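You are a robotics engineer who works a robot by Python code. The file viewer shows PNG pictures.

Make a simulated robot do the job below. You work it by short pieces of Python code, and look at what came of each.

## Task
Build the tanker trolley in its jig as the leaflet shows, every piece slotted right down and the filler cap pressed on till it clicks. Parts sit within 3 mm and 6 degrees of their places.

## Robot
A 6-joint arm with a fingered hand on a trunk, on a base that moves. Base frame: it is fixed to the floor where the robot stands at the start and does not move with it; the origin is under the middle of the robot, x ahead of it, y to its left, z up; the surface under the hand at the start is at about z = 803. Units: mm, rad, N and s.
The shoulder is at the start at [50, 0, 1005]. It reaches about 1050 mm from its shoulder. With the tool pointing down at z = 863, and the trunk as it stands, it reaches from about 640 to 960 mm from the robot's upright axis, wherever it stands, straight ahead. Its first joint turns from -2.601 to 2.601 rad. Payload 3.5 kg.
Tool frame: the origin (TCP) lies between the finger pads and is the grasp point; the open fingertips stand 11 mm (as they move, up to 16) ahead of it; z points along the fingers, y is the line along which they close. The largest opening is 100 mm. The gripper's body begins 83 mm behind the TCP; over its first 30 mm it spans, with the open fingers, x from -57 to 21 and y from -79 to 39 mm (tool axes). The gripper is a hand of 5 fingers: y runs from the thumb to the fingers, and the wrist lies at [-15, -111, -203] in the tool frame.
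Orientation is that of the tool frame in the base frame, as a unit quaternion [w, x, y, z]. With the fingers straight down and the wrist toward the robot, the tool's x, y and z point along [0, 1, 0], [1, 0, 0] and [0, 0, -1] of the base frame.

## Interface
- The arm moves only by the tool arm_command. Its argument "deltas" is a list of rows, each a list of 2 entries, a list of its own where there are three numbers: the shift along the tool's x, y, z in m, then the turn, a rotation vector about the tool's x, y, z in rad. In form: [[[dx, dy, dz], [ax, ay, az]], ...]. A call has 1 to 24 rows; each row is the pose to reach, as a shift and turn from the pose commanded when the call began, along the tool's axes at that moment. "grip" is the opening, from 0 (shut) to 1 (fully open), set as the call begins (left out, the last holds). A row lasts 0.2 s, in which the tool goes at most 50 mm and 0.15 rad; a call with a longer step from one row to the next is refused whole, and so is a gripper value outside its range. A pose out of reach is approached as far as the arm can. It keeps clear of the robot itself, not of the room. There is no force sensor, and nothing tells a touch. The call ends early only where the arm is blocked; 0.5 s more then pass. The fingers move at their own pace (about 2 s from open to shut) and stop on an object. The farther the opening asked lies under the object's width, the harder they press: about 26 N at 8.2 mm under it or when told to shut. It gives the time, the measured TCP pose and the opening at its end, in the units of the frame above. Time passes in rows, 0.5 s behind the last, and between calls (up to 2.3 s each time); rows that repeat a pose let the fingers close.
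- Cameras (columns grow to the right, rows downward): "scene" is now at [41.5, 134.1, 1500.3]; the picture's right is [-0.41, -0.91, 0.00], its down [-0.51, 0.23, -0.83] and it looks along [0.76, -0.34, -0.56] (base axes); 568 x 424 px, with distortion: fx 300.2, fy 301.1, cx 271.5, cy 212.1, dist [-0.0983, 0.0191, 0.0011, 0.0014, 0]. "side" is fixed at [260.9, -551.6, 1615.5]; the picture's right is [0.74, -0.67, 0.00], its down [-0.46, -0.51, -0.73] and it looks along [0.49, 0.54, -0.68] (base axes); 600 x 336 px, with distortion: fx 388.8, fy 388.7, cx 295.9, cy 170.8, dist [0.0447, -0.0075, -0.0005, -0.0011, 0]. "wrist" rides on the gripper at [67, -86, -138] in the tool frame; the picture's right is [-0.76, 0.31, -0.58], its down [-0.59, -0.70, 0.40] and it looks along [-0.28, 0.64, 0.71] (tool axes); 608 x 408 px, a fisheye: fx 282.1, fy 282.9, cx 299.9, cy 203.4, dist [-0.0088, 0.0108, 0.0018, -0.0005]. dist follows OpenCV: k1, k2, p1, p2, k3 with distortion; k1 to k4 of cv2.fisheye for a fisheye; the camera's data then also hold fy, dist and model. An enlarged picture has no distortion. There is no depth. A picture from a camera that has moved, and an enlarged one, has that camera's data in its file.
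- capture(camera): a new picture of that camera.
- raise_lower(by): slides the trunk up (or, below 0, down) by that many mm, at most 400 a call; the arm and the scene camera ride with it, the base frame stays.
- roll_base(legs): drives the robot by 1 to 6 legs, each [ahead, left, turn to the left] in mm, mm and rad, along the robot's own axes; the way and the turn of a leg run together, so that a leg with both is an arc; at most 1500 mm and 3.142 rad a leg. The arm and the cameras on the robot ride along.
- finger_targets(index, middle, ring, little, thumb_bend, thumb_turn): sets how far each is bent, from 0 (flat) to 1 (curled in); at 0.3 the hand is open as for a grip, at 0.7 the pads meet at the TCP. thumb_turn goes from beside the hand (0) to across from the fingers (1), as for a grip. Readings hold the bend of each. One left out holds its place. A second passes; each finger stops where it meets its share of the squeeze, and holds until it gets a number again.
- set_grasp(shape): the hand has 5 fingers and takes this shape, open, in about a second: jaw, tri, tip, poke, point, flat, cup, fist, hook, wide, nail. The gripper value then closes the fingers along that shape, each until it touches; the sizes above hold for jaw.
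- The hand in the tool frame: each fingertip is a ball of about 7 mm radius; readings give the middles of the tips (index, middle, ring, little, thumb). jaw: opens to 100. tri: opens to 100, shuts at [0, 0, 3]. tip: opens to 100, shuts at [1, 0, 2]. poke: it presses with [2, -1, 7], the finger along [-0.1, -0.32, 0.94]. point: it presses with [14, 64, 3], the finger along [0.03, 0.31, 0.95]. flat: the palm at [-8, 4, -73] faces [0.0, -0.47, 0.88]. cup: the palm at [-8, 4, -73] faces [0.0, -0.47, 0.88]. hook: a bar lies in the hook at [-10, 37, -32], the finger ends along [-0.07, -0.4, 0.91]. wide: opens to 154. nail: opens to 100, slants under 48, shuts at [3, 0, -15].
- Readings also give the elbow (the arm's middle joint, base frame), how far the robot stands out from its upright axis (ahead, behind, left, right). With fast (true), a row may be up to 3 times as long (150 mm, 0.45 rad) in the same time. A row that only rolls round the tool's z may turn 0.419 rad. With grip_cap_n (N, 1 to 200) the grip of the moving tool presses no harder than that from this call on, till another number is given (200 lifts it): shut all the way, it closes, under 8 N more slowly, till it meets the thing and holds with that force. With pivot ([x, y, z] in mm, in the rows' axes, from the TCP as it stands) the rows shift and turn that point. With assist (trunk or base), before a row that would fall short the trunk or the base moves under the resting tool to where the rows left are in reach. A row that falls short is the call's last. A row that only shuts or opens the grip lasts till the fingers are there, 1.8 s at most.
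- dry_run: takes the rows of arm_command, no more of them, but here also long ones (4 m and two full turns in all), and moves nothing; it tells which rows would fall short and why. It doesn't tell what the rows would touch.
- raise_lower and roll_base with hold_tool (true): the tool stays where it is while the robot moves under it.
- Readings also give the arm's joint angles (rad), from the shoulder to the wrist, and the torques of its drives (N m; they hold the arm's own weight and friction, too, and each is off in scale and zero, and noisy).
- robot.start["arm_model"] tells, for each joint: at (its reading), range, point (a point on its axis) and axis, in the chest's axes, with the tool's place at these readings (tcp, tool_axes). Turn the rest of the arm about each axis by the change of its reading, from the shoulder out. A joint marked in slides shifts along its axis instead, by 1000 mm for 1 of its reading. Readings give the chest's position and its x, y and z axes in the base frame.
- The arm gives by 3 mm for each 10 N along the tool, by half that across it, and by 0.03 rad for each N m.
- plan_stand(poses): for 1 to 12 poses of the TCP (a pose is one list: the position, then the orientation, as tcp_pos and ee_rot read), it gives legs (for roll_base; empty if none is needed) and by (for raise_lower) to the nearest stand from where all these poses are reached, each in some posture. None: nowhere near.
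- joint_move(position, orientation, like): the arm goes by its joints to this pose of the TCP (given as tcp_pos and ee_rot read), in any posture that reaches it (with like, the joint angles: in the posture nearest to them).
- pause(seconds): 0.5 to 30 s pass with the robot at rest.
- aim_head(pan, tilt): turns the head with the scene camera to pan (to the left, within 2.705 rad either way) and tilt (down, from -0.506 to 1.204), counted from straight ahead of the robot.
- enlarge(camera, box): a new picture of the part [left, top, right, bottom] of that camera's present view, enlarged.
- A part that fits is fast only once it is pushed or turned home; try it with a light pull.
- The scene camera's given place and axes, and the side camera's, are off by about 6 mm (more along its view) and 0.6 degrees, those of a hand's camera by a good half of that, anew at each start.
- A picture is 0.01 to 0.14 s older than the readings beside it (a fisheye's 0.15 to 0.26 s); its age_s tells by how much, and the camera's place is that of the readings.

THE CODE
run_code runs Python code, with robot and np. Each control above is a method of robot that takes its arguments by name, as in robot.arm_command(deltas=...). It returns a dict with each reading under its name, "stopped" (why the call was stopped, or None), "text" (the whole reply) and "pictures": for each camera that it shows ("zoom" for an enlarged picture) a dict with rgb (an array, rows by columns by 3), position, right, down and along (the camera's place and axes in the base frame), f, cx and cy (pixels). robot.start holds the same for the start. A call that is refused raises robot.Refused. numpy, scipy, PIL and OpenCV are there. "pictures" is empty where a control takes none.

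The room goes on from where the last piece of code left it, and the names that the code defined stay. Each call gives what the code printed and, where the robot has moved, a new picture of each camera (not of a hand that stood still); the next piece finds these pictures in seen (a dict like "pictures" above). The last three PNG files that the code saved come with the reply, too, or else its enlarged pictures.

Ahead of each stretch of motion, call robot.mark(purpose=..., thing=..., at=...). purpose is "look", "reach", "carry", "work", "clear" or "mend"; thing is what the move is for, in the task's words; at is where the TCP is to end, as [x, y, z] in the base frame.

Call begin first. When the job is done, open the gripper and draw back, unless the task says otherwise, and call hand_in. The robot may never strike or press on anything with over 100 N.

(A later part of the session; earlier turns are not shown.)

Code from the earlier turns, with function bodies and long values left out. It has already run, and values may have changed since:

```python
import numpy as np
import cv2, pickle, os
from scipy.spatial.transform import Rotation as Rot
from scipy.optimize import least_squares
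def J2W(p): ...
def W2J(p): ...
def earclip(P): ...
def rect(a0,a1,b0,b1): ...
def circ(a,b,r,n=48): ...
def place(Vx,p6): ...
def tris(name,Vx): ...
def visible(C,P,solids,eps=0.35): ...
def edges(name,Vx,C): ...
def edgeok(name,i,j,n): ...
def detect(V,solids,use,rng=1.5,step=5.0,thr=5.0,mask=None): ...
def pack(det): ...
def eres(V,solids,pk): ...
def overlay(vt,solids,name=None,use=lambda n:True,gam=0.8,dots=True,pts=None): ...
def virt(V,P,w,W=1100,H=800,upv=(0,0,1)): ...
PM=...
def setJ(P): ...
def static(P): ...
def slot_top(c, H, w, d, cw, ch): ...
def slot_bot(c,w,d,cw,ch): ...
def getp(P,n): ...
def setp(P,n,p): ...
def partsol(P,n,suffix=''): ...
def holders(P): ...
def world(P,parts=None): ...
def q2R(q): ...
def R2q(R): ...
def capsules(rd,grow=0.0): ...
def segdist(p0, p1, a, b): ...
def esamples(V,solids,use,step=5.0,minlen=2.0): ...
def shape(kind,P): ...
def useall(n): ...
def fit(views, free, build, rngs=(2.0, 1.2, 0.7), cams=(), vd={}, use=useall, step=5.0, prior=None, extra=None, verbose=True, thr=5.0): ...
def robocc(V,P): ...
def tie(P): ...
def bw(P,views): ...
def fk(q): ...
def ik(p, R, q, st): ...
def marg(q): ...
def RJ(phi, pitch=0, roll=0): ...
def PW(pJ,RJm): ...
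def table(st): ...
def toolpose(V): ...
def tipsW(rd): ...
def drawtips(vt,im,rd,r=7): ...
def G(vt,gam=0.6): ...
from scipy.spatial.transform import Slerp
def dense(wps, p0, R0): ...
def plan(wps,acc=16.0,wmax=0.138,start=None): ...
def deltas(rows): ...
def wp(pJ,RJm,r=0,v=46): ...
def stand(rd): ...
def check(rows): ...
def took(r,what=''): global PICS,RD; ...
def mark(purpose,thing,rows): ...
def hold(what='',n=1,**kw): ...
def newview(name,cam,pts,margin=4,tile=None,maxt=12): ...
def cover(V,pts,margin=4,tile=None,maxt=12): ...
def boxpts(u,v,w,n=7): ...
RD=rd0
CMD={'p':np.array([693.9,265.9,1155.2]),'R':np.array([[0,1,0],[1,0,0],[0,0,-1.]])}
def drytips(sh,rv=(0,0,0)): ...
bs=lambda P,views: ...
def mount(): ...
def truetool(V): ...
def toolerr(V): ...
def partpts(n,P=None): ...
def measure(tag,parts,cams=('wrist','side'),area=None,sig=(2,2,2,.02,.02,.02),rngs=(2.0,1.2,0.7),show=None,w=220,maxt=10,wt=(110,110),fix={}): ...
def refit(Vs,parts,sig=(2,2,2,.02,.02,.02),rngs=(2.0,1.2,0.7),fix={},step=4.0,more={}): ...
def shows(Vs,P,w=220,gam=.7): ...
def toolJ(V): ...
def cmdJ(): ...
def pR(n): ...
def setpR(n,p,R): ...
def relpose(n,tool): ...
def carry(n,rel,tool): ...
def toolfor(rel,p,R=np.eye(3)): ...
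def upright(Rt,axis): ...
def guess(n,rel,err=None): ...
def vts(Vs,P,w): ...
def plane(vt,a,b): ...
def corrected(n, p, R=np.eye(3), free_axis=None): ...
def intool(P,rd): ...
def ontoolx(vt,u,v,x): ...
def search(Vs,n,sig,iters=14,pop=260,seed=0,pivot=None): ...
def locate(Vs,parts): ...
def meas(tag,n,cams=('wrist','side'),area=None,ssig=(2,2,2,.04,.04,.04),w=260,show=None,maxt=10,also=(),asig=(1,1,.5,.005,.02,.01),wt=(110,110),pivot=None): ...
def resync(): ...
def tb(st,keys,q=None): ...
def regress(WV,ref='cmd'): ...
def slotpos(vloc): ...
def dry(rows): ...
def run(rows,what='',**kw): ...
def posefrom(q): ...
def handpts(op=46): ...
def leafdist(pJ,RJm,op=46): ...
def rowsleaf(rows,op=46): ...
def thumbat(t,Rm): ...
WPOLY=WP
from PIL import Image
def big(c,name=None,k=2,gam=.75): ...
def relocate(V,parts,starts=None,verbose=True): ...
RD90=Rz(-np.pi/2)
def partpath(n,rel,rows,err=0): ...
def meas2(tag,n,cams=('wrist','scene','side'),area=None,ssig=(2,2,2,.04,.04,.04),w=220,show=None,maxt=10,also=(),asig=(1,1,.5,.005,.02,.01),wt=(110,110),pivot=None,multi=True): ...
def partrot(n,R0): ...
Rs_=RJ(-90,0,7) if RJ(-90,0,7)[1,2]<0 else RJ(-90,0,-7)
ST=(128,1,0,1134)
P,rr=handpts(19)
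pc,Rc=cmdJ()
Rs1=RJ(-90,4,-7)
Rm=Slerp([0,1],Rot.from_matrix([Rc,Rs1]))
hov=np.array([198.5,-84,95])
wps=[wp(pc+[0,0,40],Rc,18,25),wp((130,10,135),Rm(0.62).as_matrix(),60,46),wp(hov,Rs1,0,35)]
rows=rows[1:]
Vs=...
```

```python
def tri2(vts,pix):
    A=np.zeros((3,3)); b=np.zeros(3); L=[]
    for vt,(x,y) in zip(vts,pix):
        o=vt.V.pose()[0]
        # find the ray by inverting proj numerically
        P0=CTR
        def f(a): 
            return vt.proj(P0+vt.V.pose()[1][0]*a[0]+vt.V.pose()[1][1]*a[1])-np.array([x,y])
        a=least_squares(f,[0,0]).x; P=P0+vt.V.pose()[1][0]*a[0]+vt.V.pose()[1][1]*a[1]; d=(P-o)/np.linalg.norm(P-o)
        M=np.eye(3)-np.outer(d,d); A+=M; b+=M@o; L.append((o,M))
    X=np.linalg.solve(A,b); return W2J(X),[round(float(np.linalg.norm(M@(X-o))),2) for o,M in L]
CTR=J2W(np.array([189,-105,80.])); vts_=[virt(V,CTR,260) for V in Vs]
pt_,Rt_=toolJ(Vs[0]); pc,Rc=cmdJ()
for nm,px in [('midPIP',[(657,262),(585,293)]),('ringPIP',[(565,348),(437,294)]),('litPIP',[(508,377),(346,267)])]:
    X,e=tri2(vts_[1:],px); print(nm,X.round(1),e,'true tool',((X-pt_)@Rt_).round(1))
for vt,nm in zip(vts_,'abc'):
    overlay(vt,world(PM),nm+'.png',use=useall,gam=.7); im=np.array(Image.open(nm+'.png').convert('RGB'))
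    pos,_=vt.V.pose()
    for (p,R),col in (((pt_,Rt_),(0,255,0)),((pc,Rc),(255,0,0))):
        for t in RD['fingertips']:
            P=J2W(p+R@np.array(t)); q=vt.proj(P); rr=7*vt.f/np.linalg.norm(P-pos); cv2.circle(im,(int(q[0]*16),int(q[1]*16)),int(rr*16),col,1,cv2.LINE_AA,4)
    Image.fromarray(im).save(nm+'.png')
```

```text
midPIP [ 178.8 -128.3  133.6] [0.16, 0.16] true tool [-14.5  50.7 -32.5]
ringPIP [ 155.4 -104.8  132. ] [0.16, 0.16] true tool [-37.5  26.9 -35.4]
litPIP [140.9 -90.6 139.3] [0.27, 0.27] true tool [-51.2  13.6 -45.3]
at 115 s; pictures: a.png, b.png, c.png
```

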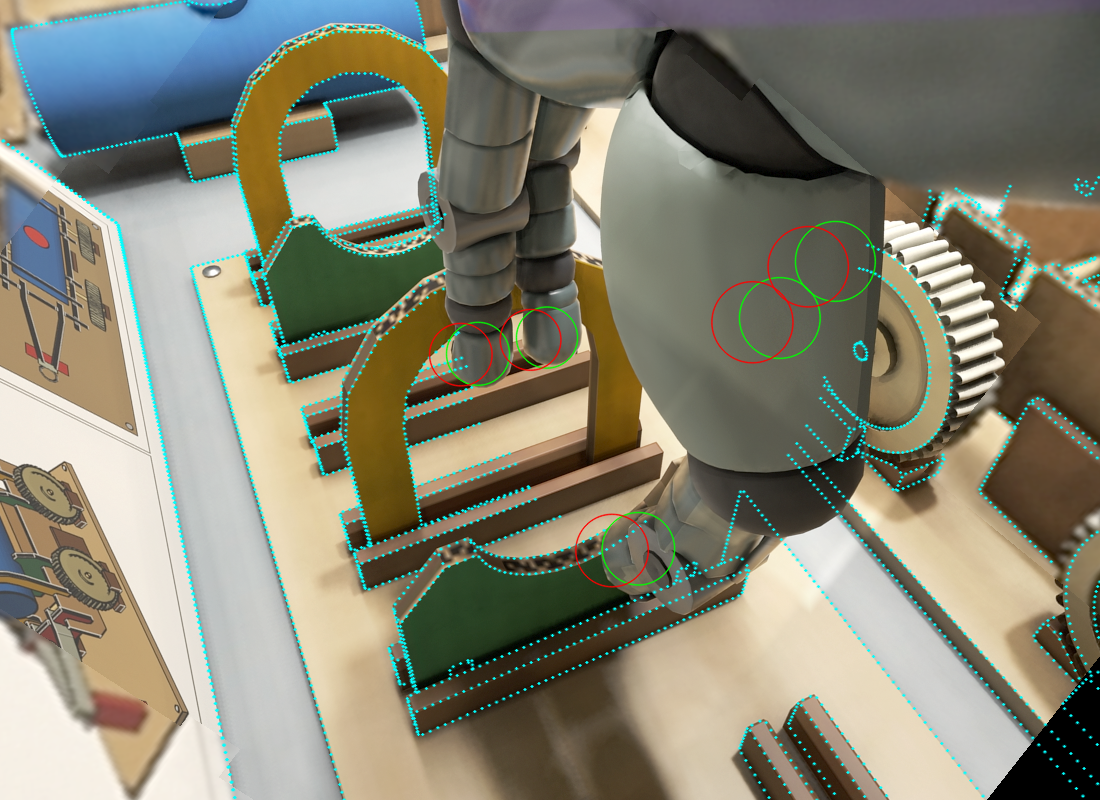

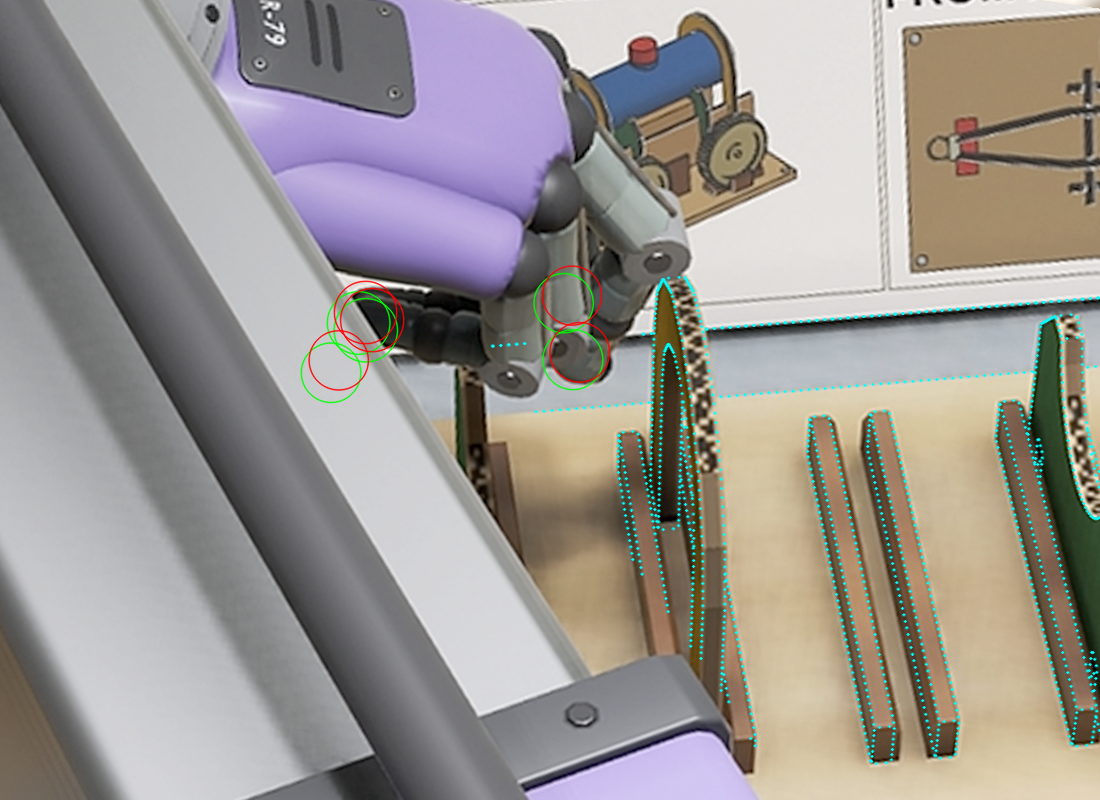

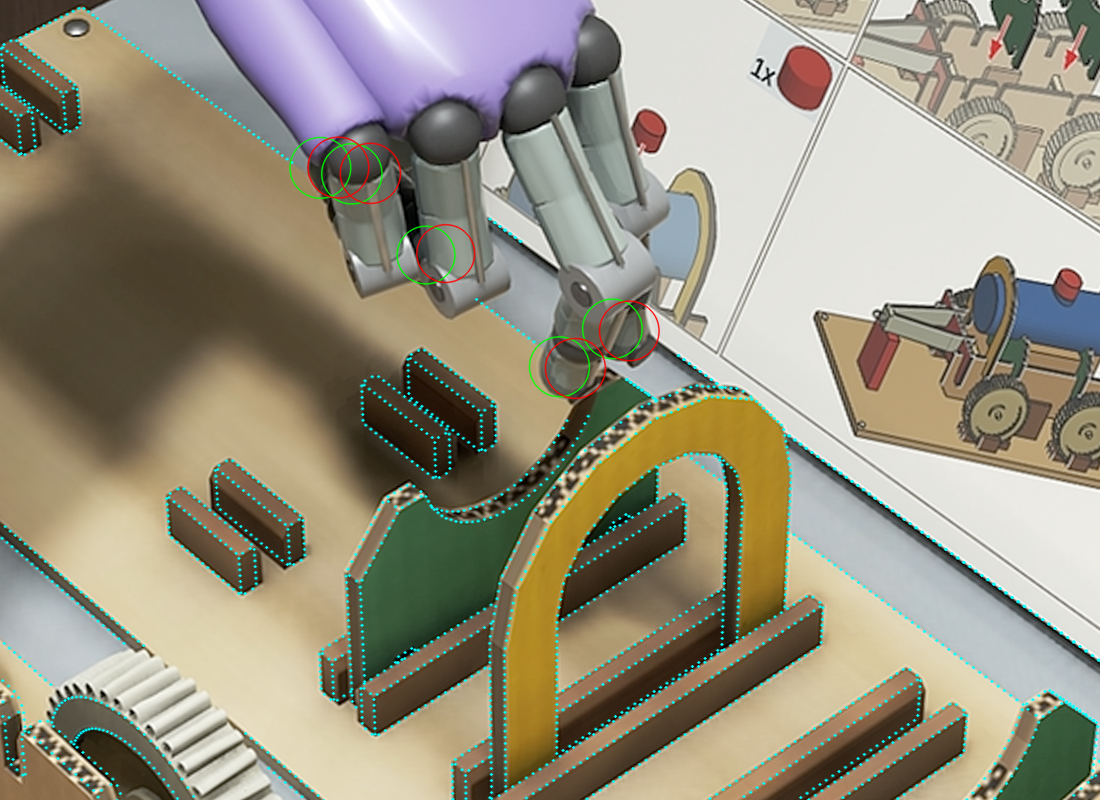

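```python
Vs=meas2('sad1hover2','sad1',area=boxpts((110,265),(-200,20),(0,100)),ssig=None,also=('hoop1',),w=260,show=J2W(np.array([189,-105,80.])))
print([ (V.cam,V.pos.round(1)) for V in Vs], RD['tcp_pos'])
r=robot.capture(camera='wrist'); print({k:v for k,v in r.items() if k not in('pictures','text')}.keys()); print(r['text'][:600]); print({k:v for k,v in r['pictures']['wrist'].items() if k!='rgb'})
```

```text
sad1hover2_wrist n 1656 med|r| 0.63 in 0.72 d [ 3.7174  4.3952 -1.5193 -0.0136  0.0038  0.0189]
sad1hover2_scene n 1021 med|r| 0.38 in 0.88 d [ 0.1945  0.7264 -1.0193  0.0006 -0.      0.    ]
sad1hover2_side n 2337 med|r| 0.42 in 0.86 d [ 0.046  -0.0435 -0.0291  0.     -0.      0.0002]
sad1 [188.21 -90.05  -2.37] [-0.0158  0.0046  0.0086] sd [0.1, 0.22, 0.1, 0.0047, 0.0023, 0.0021] [81, 0, 114]
hoop1 [ 188.53 -138.68   -3.01] [-0.0015  0.0018 -0.0019] sd [0.11, 0.1, 0.09, 0.0014, 0.0025, 0.0012] [101, 174, 221]
true tool [194.67 -81.88  95.88] minus cmd [-3.83  2.12  0.88] [-0.0066  0.0077  0.0209]
[('wrist', array([ 917.8,  119.3, 1034.2])), ('scene', array([ 170.6,  133.7, 1629.9])), ('side', array([ 260.9, -551.6, 1615.5]))] [851.1, 19.4, 905.2]
dict_keys(['stopped', 'taken'])
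taken
{'position': array([ 917.8,  119.3, 1034.2]), 'right': array([-0.8141, -0.1674,  0.5561]), 'down': array([-0.4991,  0.6911, -0.5227]), 'along': array([-0.2968, -0.7031, -0.6462]), 'f': 282.1, 'cx': 299.9, 'cy': 203.4, 'fy': 282.9, 'dist': array([-0.0088,  0.0108,  0.0018, -0.0005]), 'model': 'fisheye', 'age_s': 0.245}
at 115 s; pictures: a.png, b.png, c.png
```

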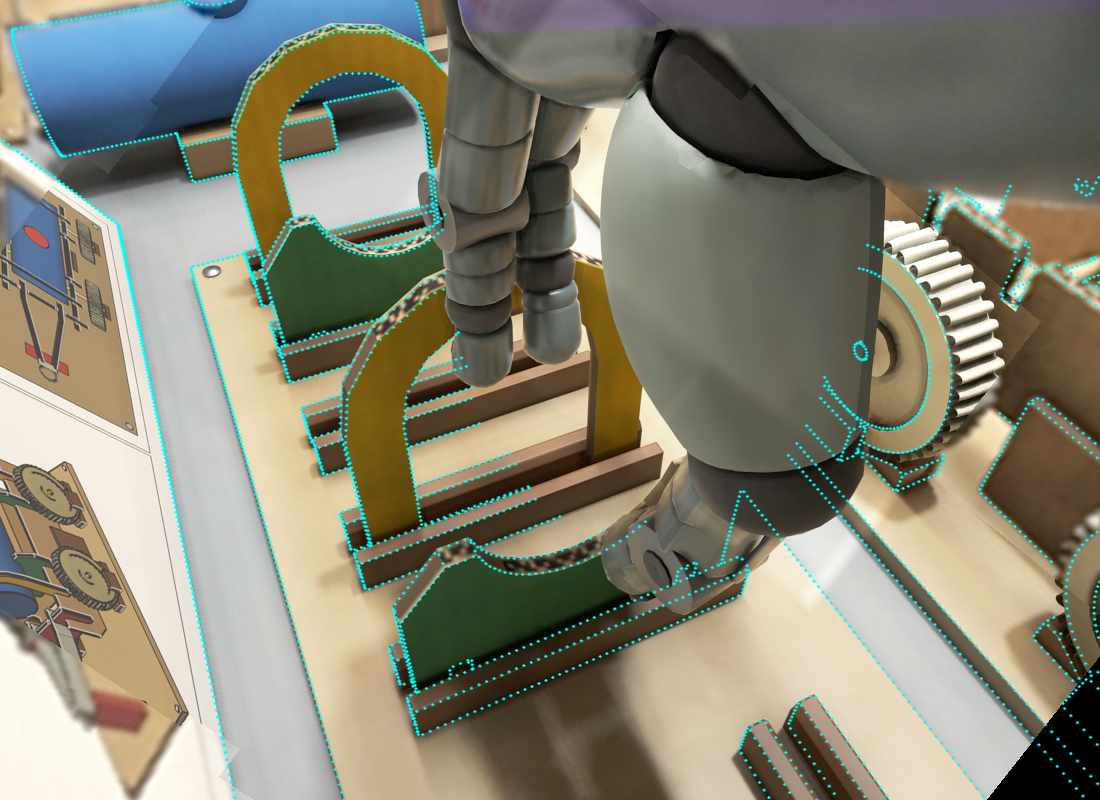

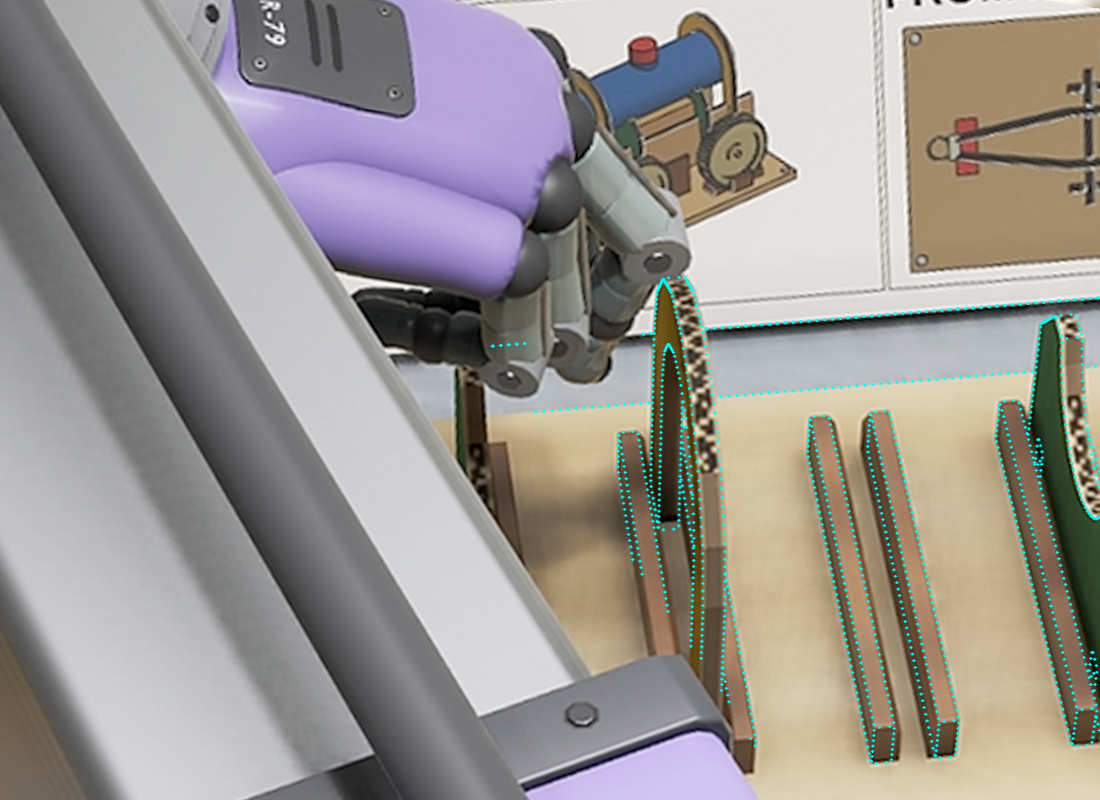

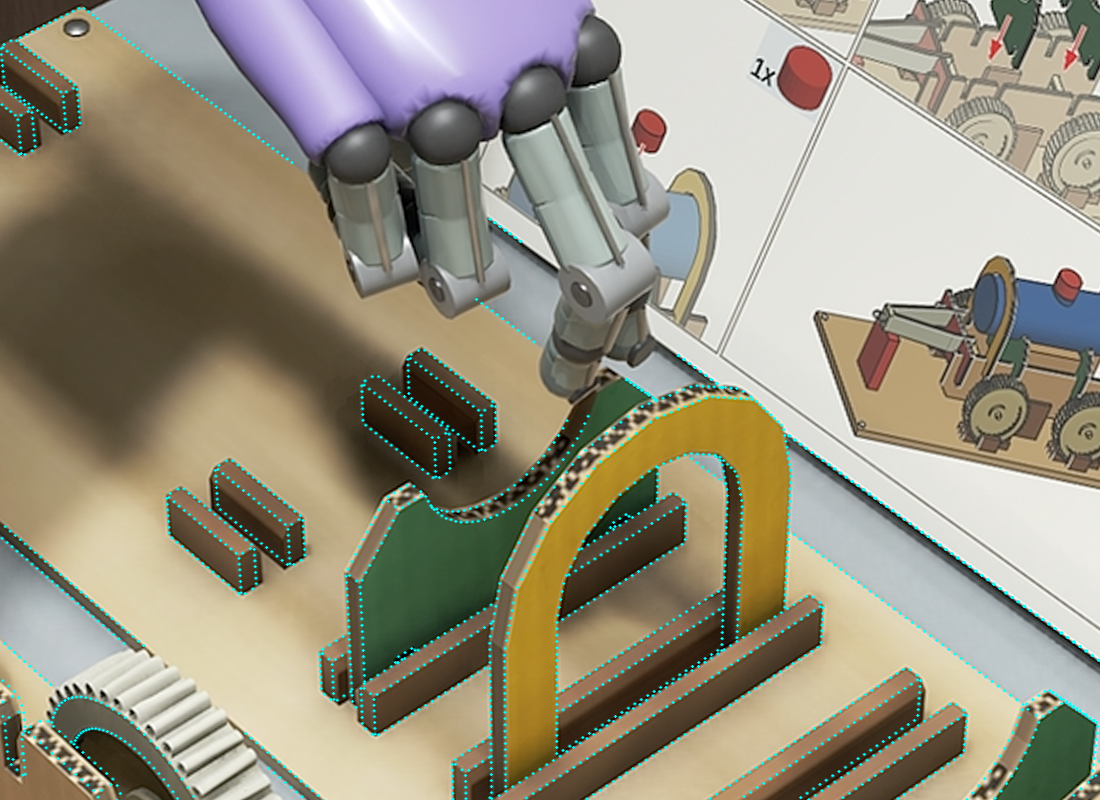

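```python
g=np.array([202.5,-86.6,28.5])
rows=plan([wp((202,-84.3,68),Rs1,10,14),wp(g,Rs1,0,14)],acc=6)
print(len(rows),check(rows),[W2J(p).round(0).tolist() for p,R in rows])
mark('reach','green saddle',rows); r=run(rows,'down to saddle 1',grip=0.19)
Vs=meas2('sad1down','sad1',area=boxpts((110,265),(-200,20),(0,100)),ssig=None,also=('hoop1',),w=200,show=J2W(np.array([189,-105,50.])),multi=False)
```

```text
rows 8 joint margins [2.34  0.746 0.125 2.112 0.321 1.052]
8 0.12493459775476276 [[199.0, -84.0, 93.0], [200.0, -84.0, 86.0], [201.0, -84.0, 74.0], [202.0, -85.0, 62.0], [202.0, -85.0, 49.0], [202.0, -86.0, 38.0], [202.0, -86.0, 31.0], [202.0, -87.0, 28.0]]
down to saddle 1 t 116.6 stopped None | J [201.4 -88.   29.2] err [-1.1 -1.4  0.7] [-0.0033  0.0004 -0.0015] grip 17.1 chest z 1134.9
   tips [[7.8, 15.9, 3.4], [-7.6, 17.3, 4.1], [-24.2, -15.9, -40.6], [-33.5, -15.7, -49.2], [-0.2, -16.5, 3.2]] 
   torq [0.31, 18.99, -0.58, -3.48, -0.75, -0.24, 0.05] q [-0.23, 1.412, 0.0, 0.204, -0.747, -1.621, 1.953]
sad1down_wrist n 1591 med|r| 0.57 in 0.75 d [ 1.0087 -1.9559 -0.8135  0.0012 -0.0001 -0.0001]
sad1down_scene n 1125 med|r| 0.41 in 0.88 d [ 0.2385  0.711  -0.7917  0.0007  0.0001  0.0001]
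sad1down_side n 2170 med|r| 0.43 in 0.85 d [ 0.0441 -0.0375 -0.0376  0.     -0.      0.0002]
sad1 [188.32 -89.69  -2.13] [-0.0115  0.0026  0.0116] sd [0.15, 0.36, 0.16, 0.0067, 0.0032, 0.0029] [48, 0, 74]
hoop1 [ 188.35 -138.81   -2.98] [-0.0036  0.0048 -0.002 ] sd [0.11, 0.09, 0.09, 0.0013, 0.0025, 0.0012] [94, 194, 221]
true tool [201.31 -86.82  31.66] minus cmd [-1.19 -0.22  3.16] [-0.0031  0.0006 -0.0004]
at 117 s; pictures: scene, wrist, side, a.png, b.png, c.png
```

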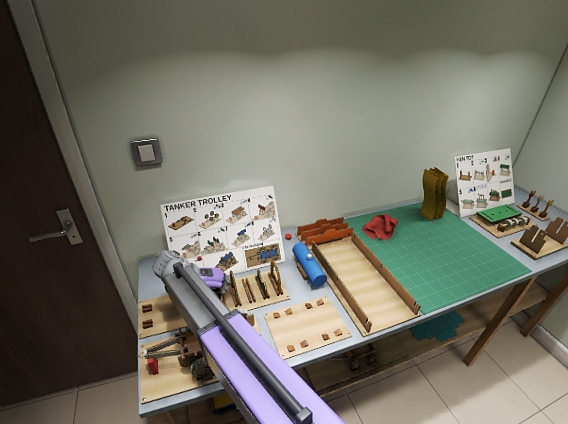

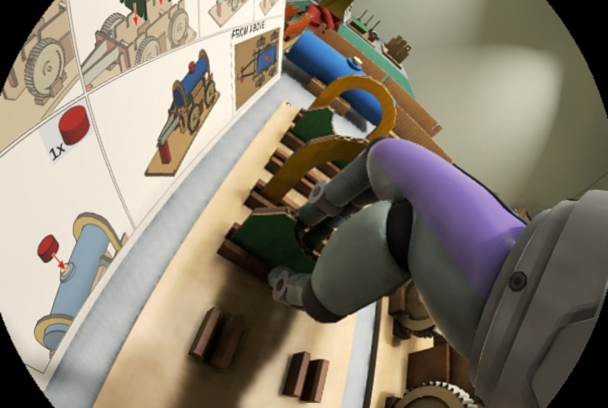

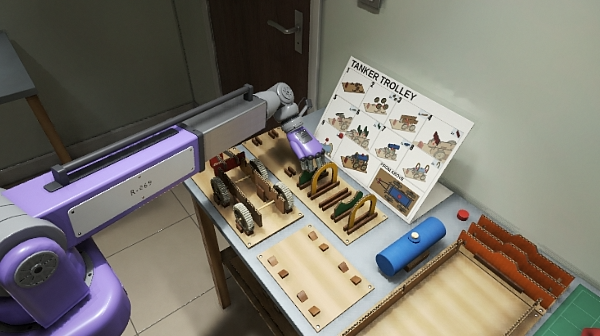

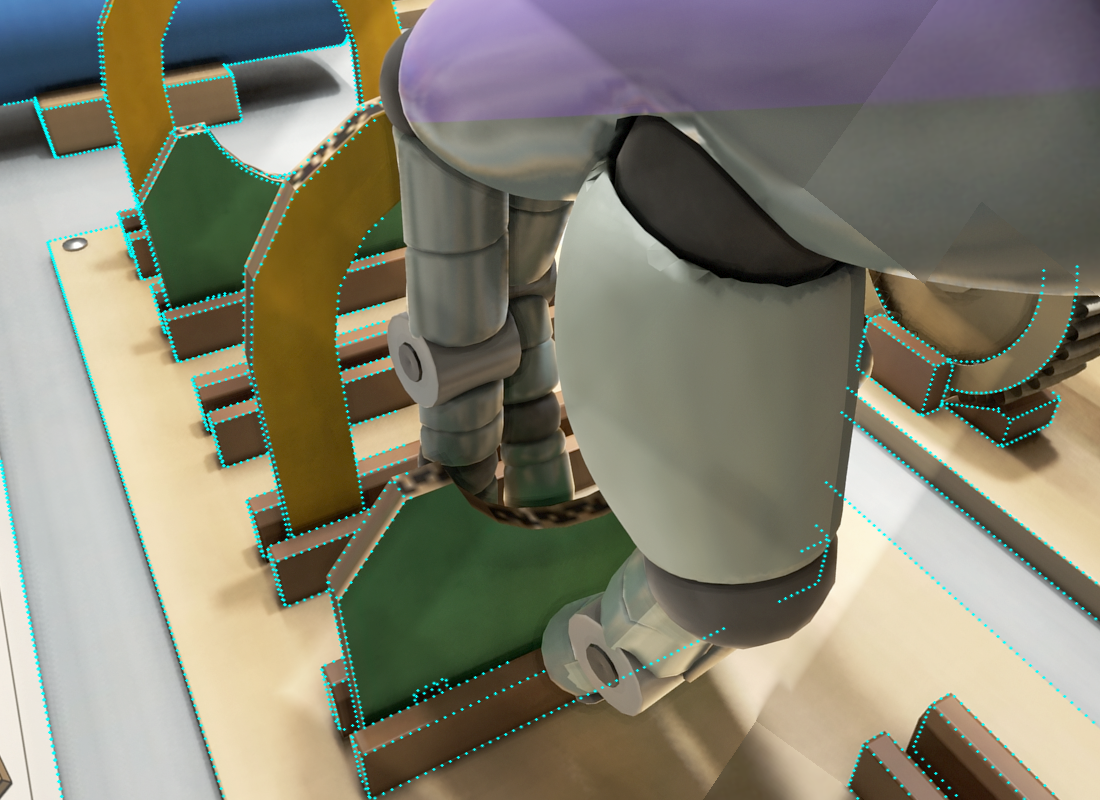

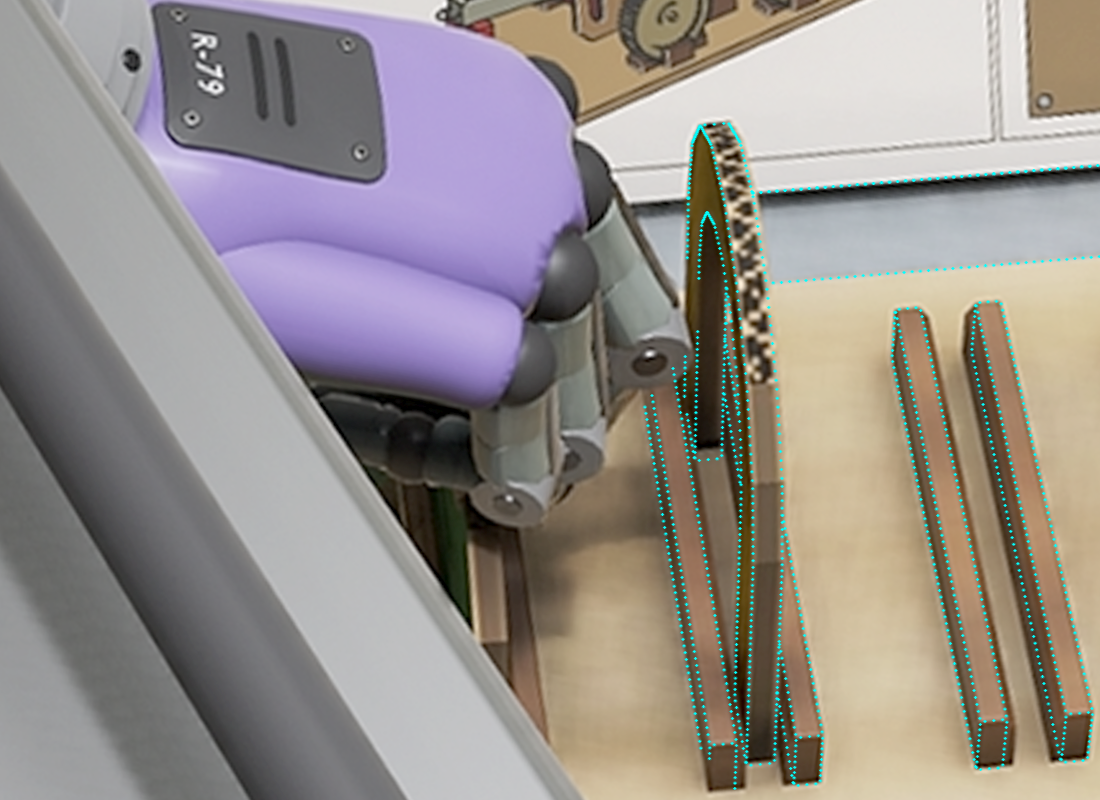

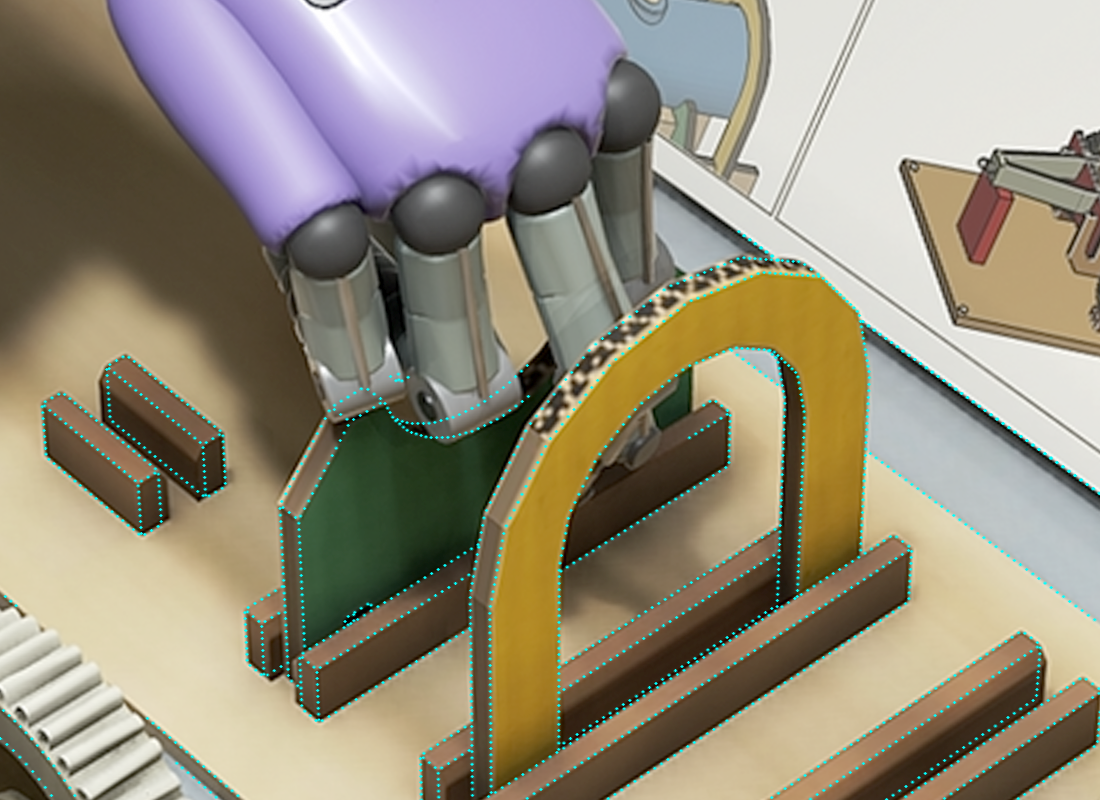

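```python
r=hold('close',1,grip=0.0,grip_cap_n=12)
print(RD['grip_width'],RD['bend'])
Vs=meas2('sad1grip','sad1',area=boxpts((110,265),(-200,20),(0,100)),ssig=(1,2,1,.06,.02,.05),w=200,show=J2W(np.array([189,-105,50.])),multi=False)
```

```text
close t 118.1 stopped None | J [203.1 -89.2  29.1] err [ 0.6 -2.6  0.6] [-0.0033  0.0026  0.0004] grip 1.3 chest z 1134.8
   tips [[8.5, 7.1, 2.1], [-8.0, 7.2, 3.9], [-24.5, -17.7, -46.9], [-31.2, -17.1, -57.0], [0.5, -7.8, 3.9]] 
   torq [-0.7, 18.84, -0.6, -2.95, -0.46, -0.06, 0.08] q [-0.229, 1.412, 0.0, 0.204, -0.747, -1.62, 1.951]
1.3 [0.7, 0.69, 0.97, 1.0, 0.69, 1.0]
search [np.float64(0.664), np.float64(0.664), np.float64(0.654), np.float64(0.654)] [-0.121  2.148  0.256 -0.098 -0.002 -0.004]
sad1grip_wrist n 1440 med|r| 0.59 in 0.77 d [ 1.4313 -1.0821 -0.7276 -0.0002  0.0002 -0.0013]
sad1grip_scene n 1161 med|r| 0.43 in 0.87 d [ 0.2181  0.7513 -0.7252  0.0007  0.0001  0.0002]
sad1grip_side n 2186 med|r| 0.43 in 0.85 d [ 0.0417 -0.0387 -0.0382  0.     -0.      0.0002]
sad1 [188.3  -90.27  -1.75] [-0.1074  0.0026  0.0077] sd [0.13, 0.26, 0.15, 0.0052, 0.003, 0.0026] [48, 0, 77]
true tool [201.   -87.68  28.79] minus cmd [-1.5  -1.08  0.29] [-0.0035  0.0024 -0.0001]
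at 118 s; pictures: scene, wrist, side, a.png, b.png, c.png
```

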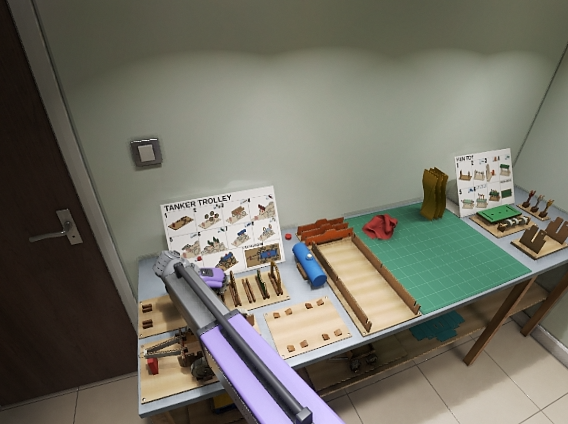

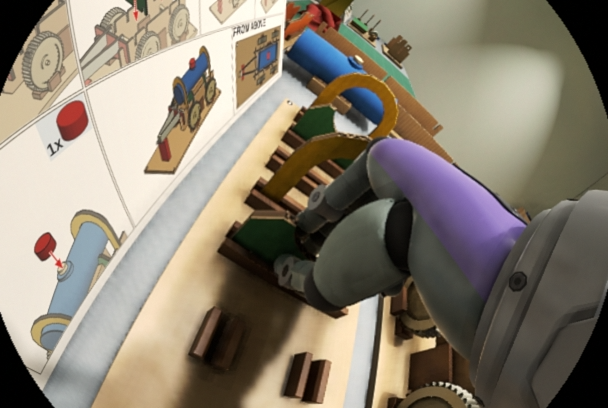

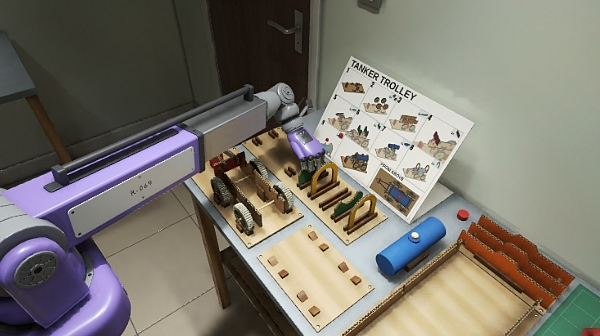

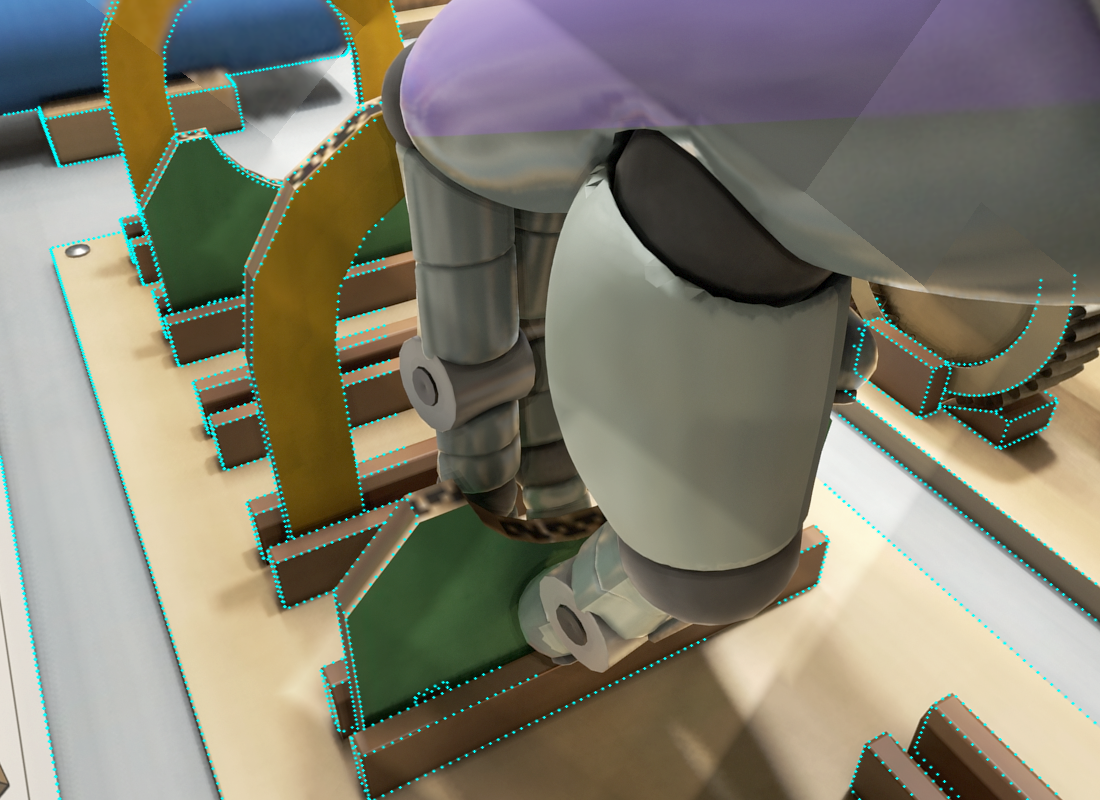

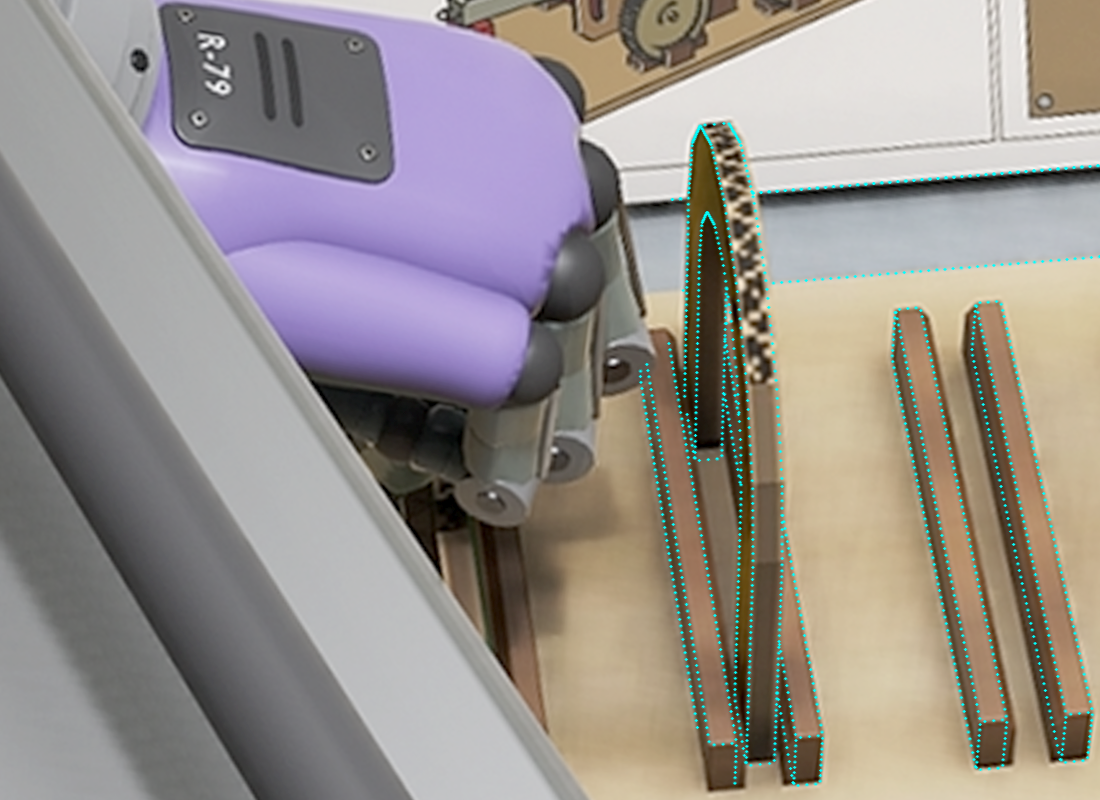

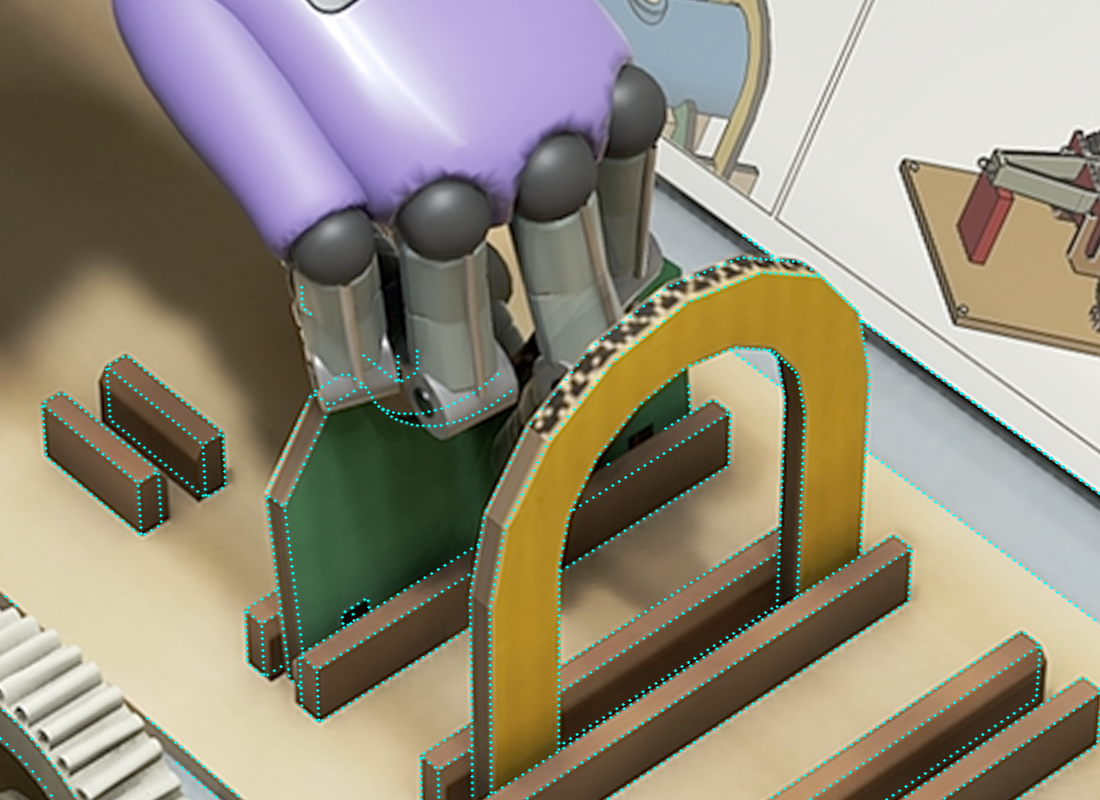

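```python
print(slotpos(-17.786),slotpos(-101.2))
pc,Rc=cmdJ(); REL=relpose('sad1',(pc+[-1.0,-1.3,0.3],Rc))
tgt=np.array([0.5,-17.5,88.0]); Rt=REL[1].T; pt=tgt-Rt@REL[0]; print(pt,Rt.round(3))
Rm=Slerp([0,1],Rot.from_matrix([Rc,Rt]))
wps=[wp(pc+[0,3,28],Rc,10,18),wp((190,-68,140),Rm(0.25).as_matrix(),45,40),wp(pt+[40,-8,20],Rm(0.95).as_matrix(),25,40),wp(pt,Rt,0,20)]
rows=plan(wps,acc=11); rows+=[rows[-1]]*2
print(len(rows),check(rows),dry(rows)); partpath('sad1',REL,rows)
```

```text
[[-35.64774261 -18.05131435  69.64307283]
 [ 35.96995547 -18.05659978  70.52083868]] [[ -35.66401135 -101.46522014   69.51876355]
 [  35.92944765 -101.47055899   70.59269464]]
[ 13.62216333 -18.52699092 118.66009268] [[ 0.997 -0.016  0.071]
 [-0.015 -1.    -0.016]
 [ 0.072  0.014 -0.997]]
rows 14 joint margins [2.149 0.753 0.042 2.115 0.188 0.965]
14 0.0424551381515708 every row is in reach
[202. -86.  33.] [141. -91.   2.] [238. -80.  63.]
[202. -85.  47.] [141. -90.  16.] [238. -79.  77.]
[201. -81.  68.] [139. -87.  37.] [236. -76.  98.]
[196. -76.  98.] [134. -81.  67.] [232. -71. 128.]
[181. -67. 129.] [119. -71.  98.] [216. -62. 159.]
[148. -55. 140.] [ 86. -59. 109.] [184. -51. 169.]
[113. -44. 139.] [ 51. -47. 108.] [148. -41. 169.]
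[ 78. -34. 139.] [ 16. -36. 108.] [113. -31. 169.]
[ 49. -26. 135.] [-13. -28. 104.] [ 85. -24. 164.]
[ 30. -22. 127.] [-32. -23.  96.] [ 66. -19. 157.]
[ 18. -19. 121.] [-44. -21.  90.] [ 53. -17. 150.]
[ 14. -19. 119.] [-48. -20.  88.] [ 49. -16. 148.]
[ 14. -19. 119.] [-48. -20.  88.] [ 49. -16. 148.]
[ 14. -19. 119.] [-48. -20.  88.] [ 49. -16. 148.]
at 118 s; pictures: scene, wrist, side
```

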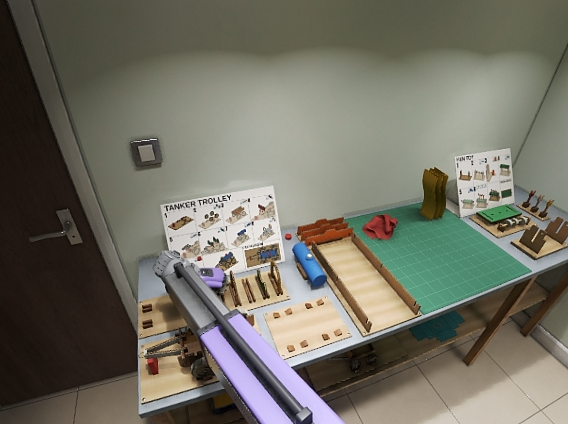

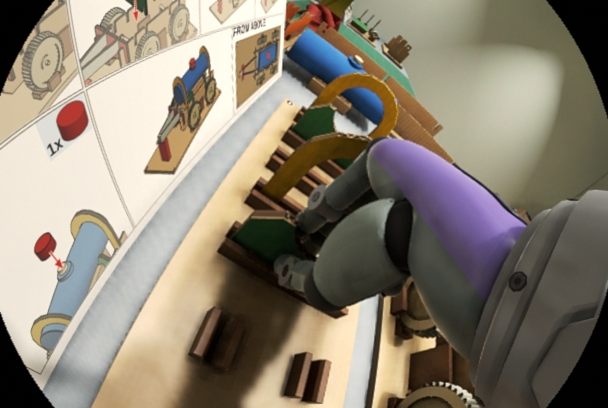

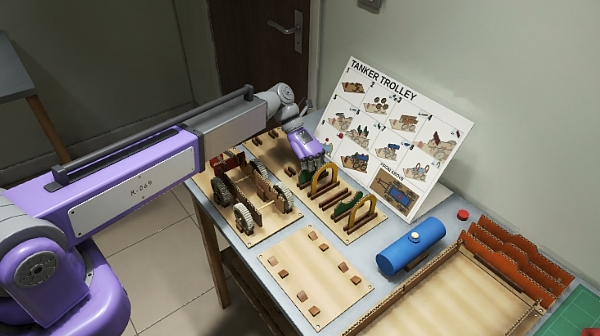

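```python
mark('carry','green saddle',J2W(pt-[0,0,42.6])); r=run(rows,'carry saddle 1')
carry('sad1',REL,cmdJ())
AREA=boxpts((-87,87),(-175,70),(0,90))
Vs=meas2('sad1hov','sad1',area=AREA,ssig=(3,3,3,.06,.06,.06),also=('rail1','rail2'),w=200)
```

```text
carry saddle 1 t 121.3 stopped None | J [ 14.1 -18.2 118.7] err [ 0.5  0.3 -0. ] [-0.0022  0.0047 -0.0018] grip 0.6 chest z 1132.8
   tips [[8.9, 7.5, 1.5], [-8.0, 7.2, 3.9], [-22.5, -19.8, -53.8], [-32.7, -17.4, -63.1], [0.0, -9.1, 3.6]] 
   torq [0.42, 15.28, -0.46, 0.59, -0.66, -0.32, 0.05] q [-0.428, 1.562, 0.0, 0.042, -0.614, -1.827, 2.042]
search [np.float64(0.672), np.float64(0.671), np.float64(0.671), np.float64(0.67)] [-0.032 -0.252 -0.937  0.017 -0.014 -0.003]
sad1hov_wrist n 1722 med|r| 0.44 in 0.79 d [ 0.9098 -1.305   1.5284  0.0016  0.0006 -0.0002]
sad1hov_scene n 1361 med|r| 0.44 in 0.87 d [-0.1409  0.5387 -0.2838  0.001  -0.0001  0.0004]
sad1hov_side n 2846 med|r| 0.52 in 0.82 d [ 0.0484 -0.0235 -0.0477 -0.     -0.      0.0001]
sad1 [  0.97 -17.15  86.79] [ 0.0167 -0.0127 -0.0048] sd [0.09, 0.11, 0.12, 0.0028, 0.0025, 0.0023] [71, 0, 134]
rail1 [36.32 -0.16 24.36] [ 0.0005  0.0012 -0.0116] sd [0.05, 0.07, 0.12, 0.0011, 0.0011, 0.0003] [266, 166, 249]
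rail2 [-35.35  -0.14  23.78] [ 0.0011 -0.0037 -0.0095] sd [0.07, 0.08, 0.09, 0.0012, 0.0015, 0.0005] [121, 84, 268]
true tool [ 12.93 -19.28 118.66] minus cmd [-0.7  -0.75  0.  ] [ 0.0001  0.0028 -0.0016]
at 121 s; pictures: scene, wrist, side, a.png, b.png, c.png
```

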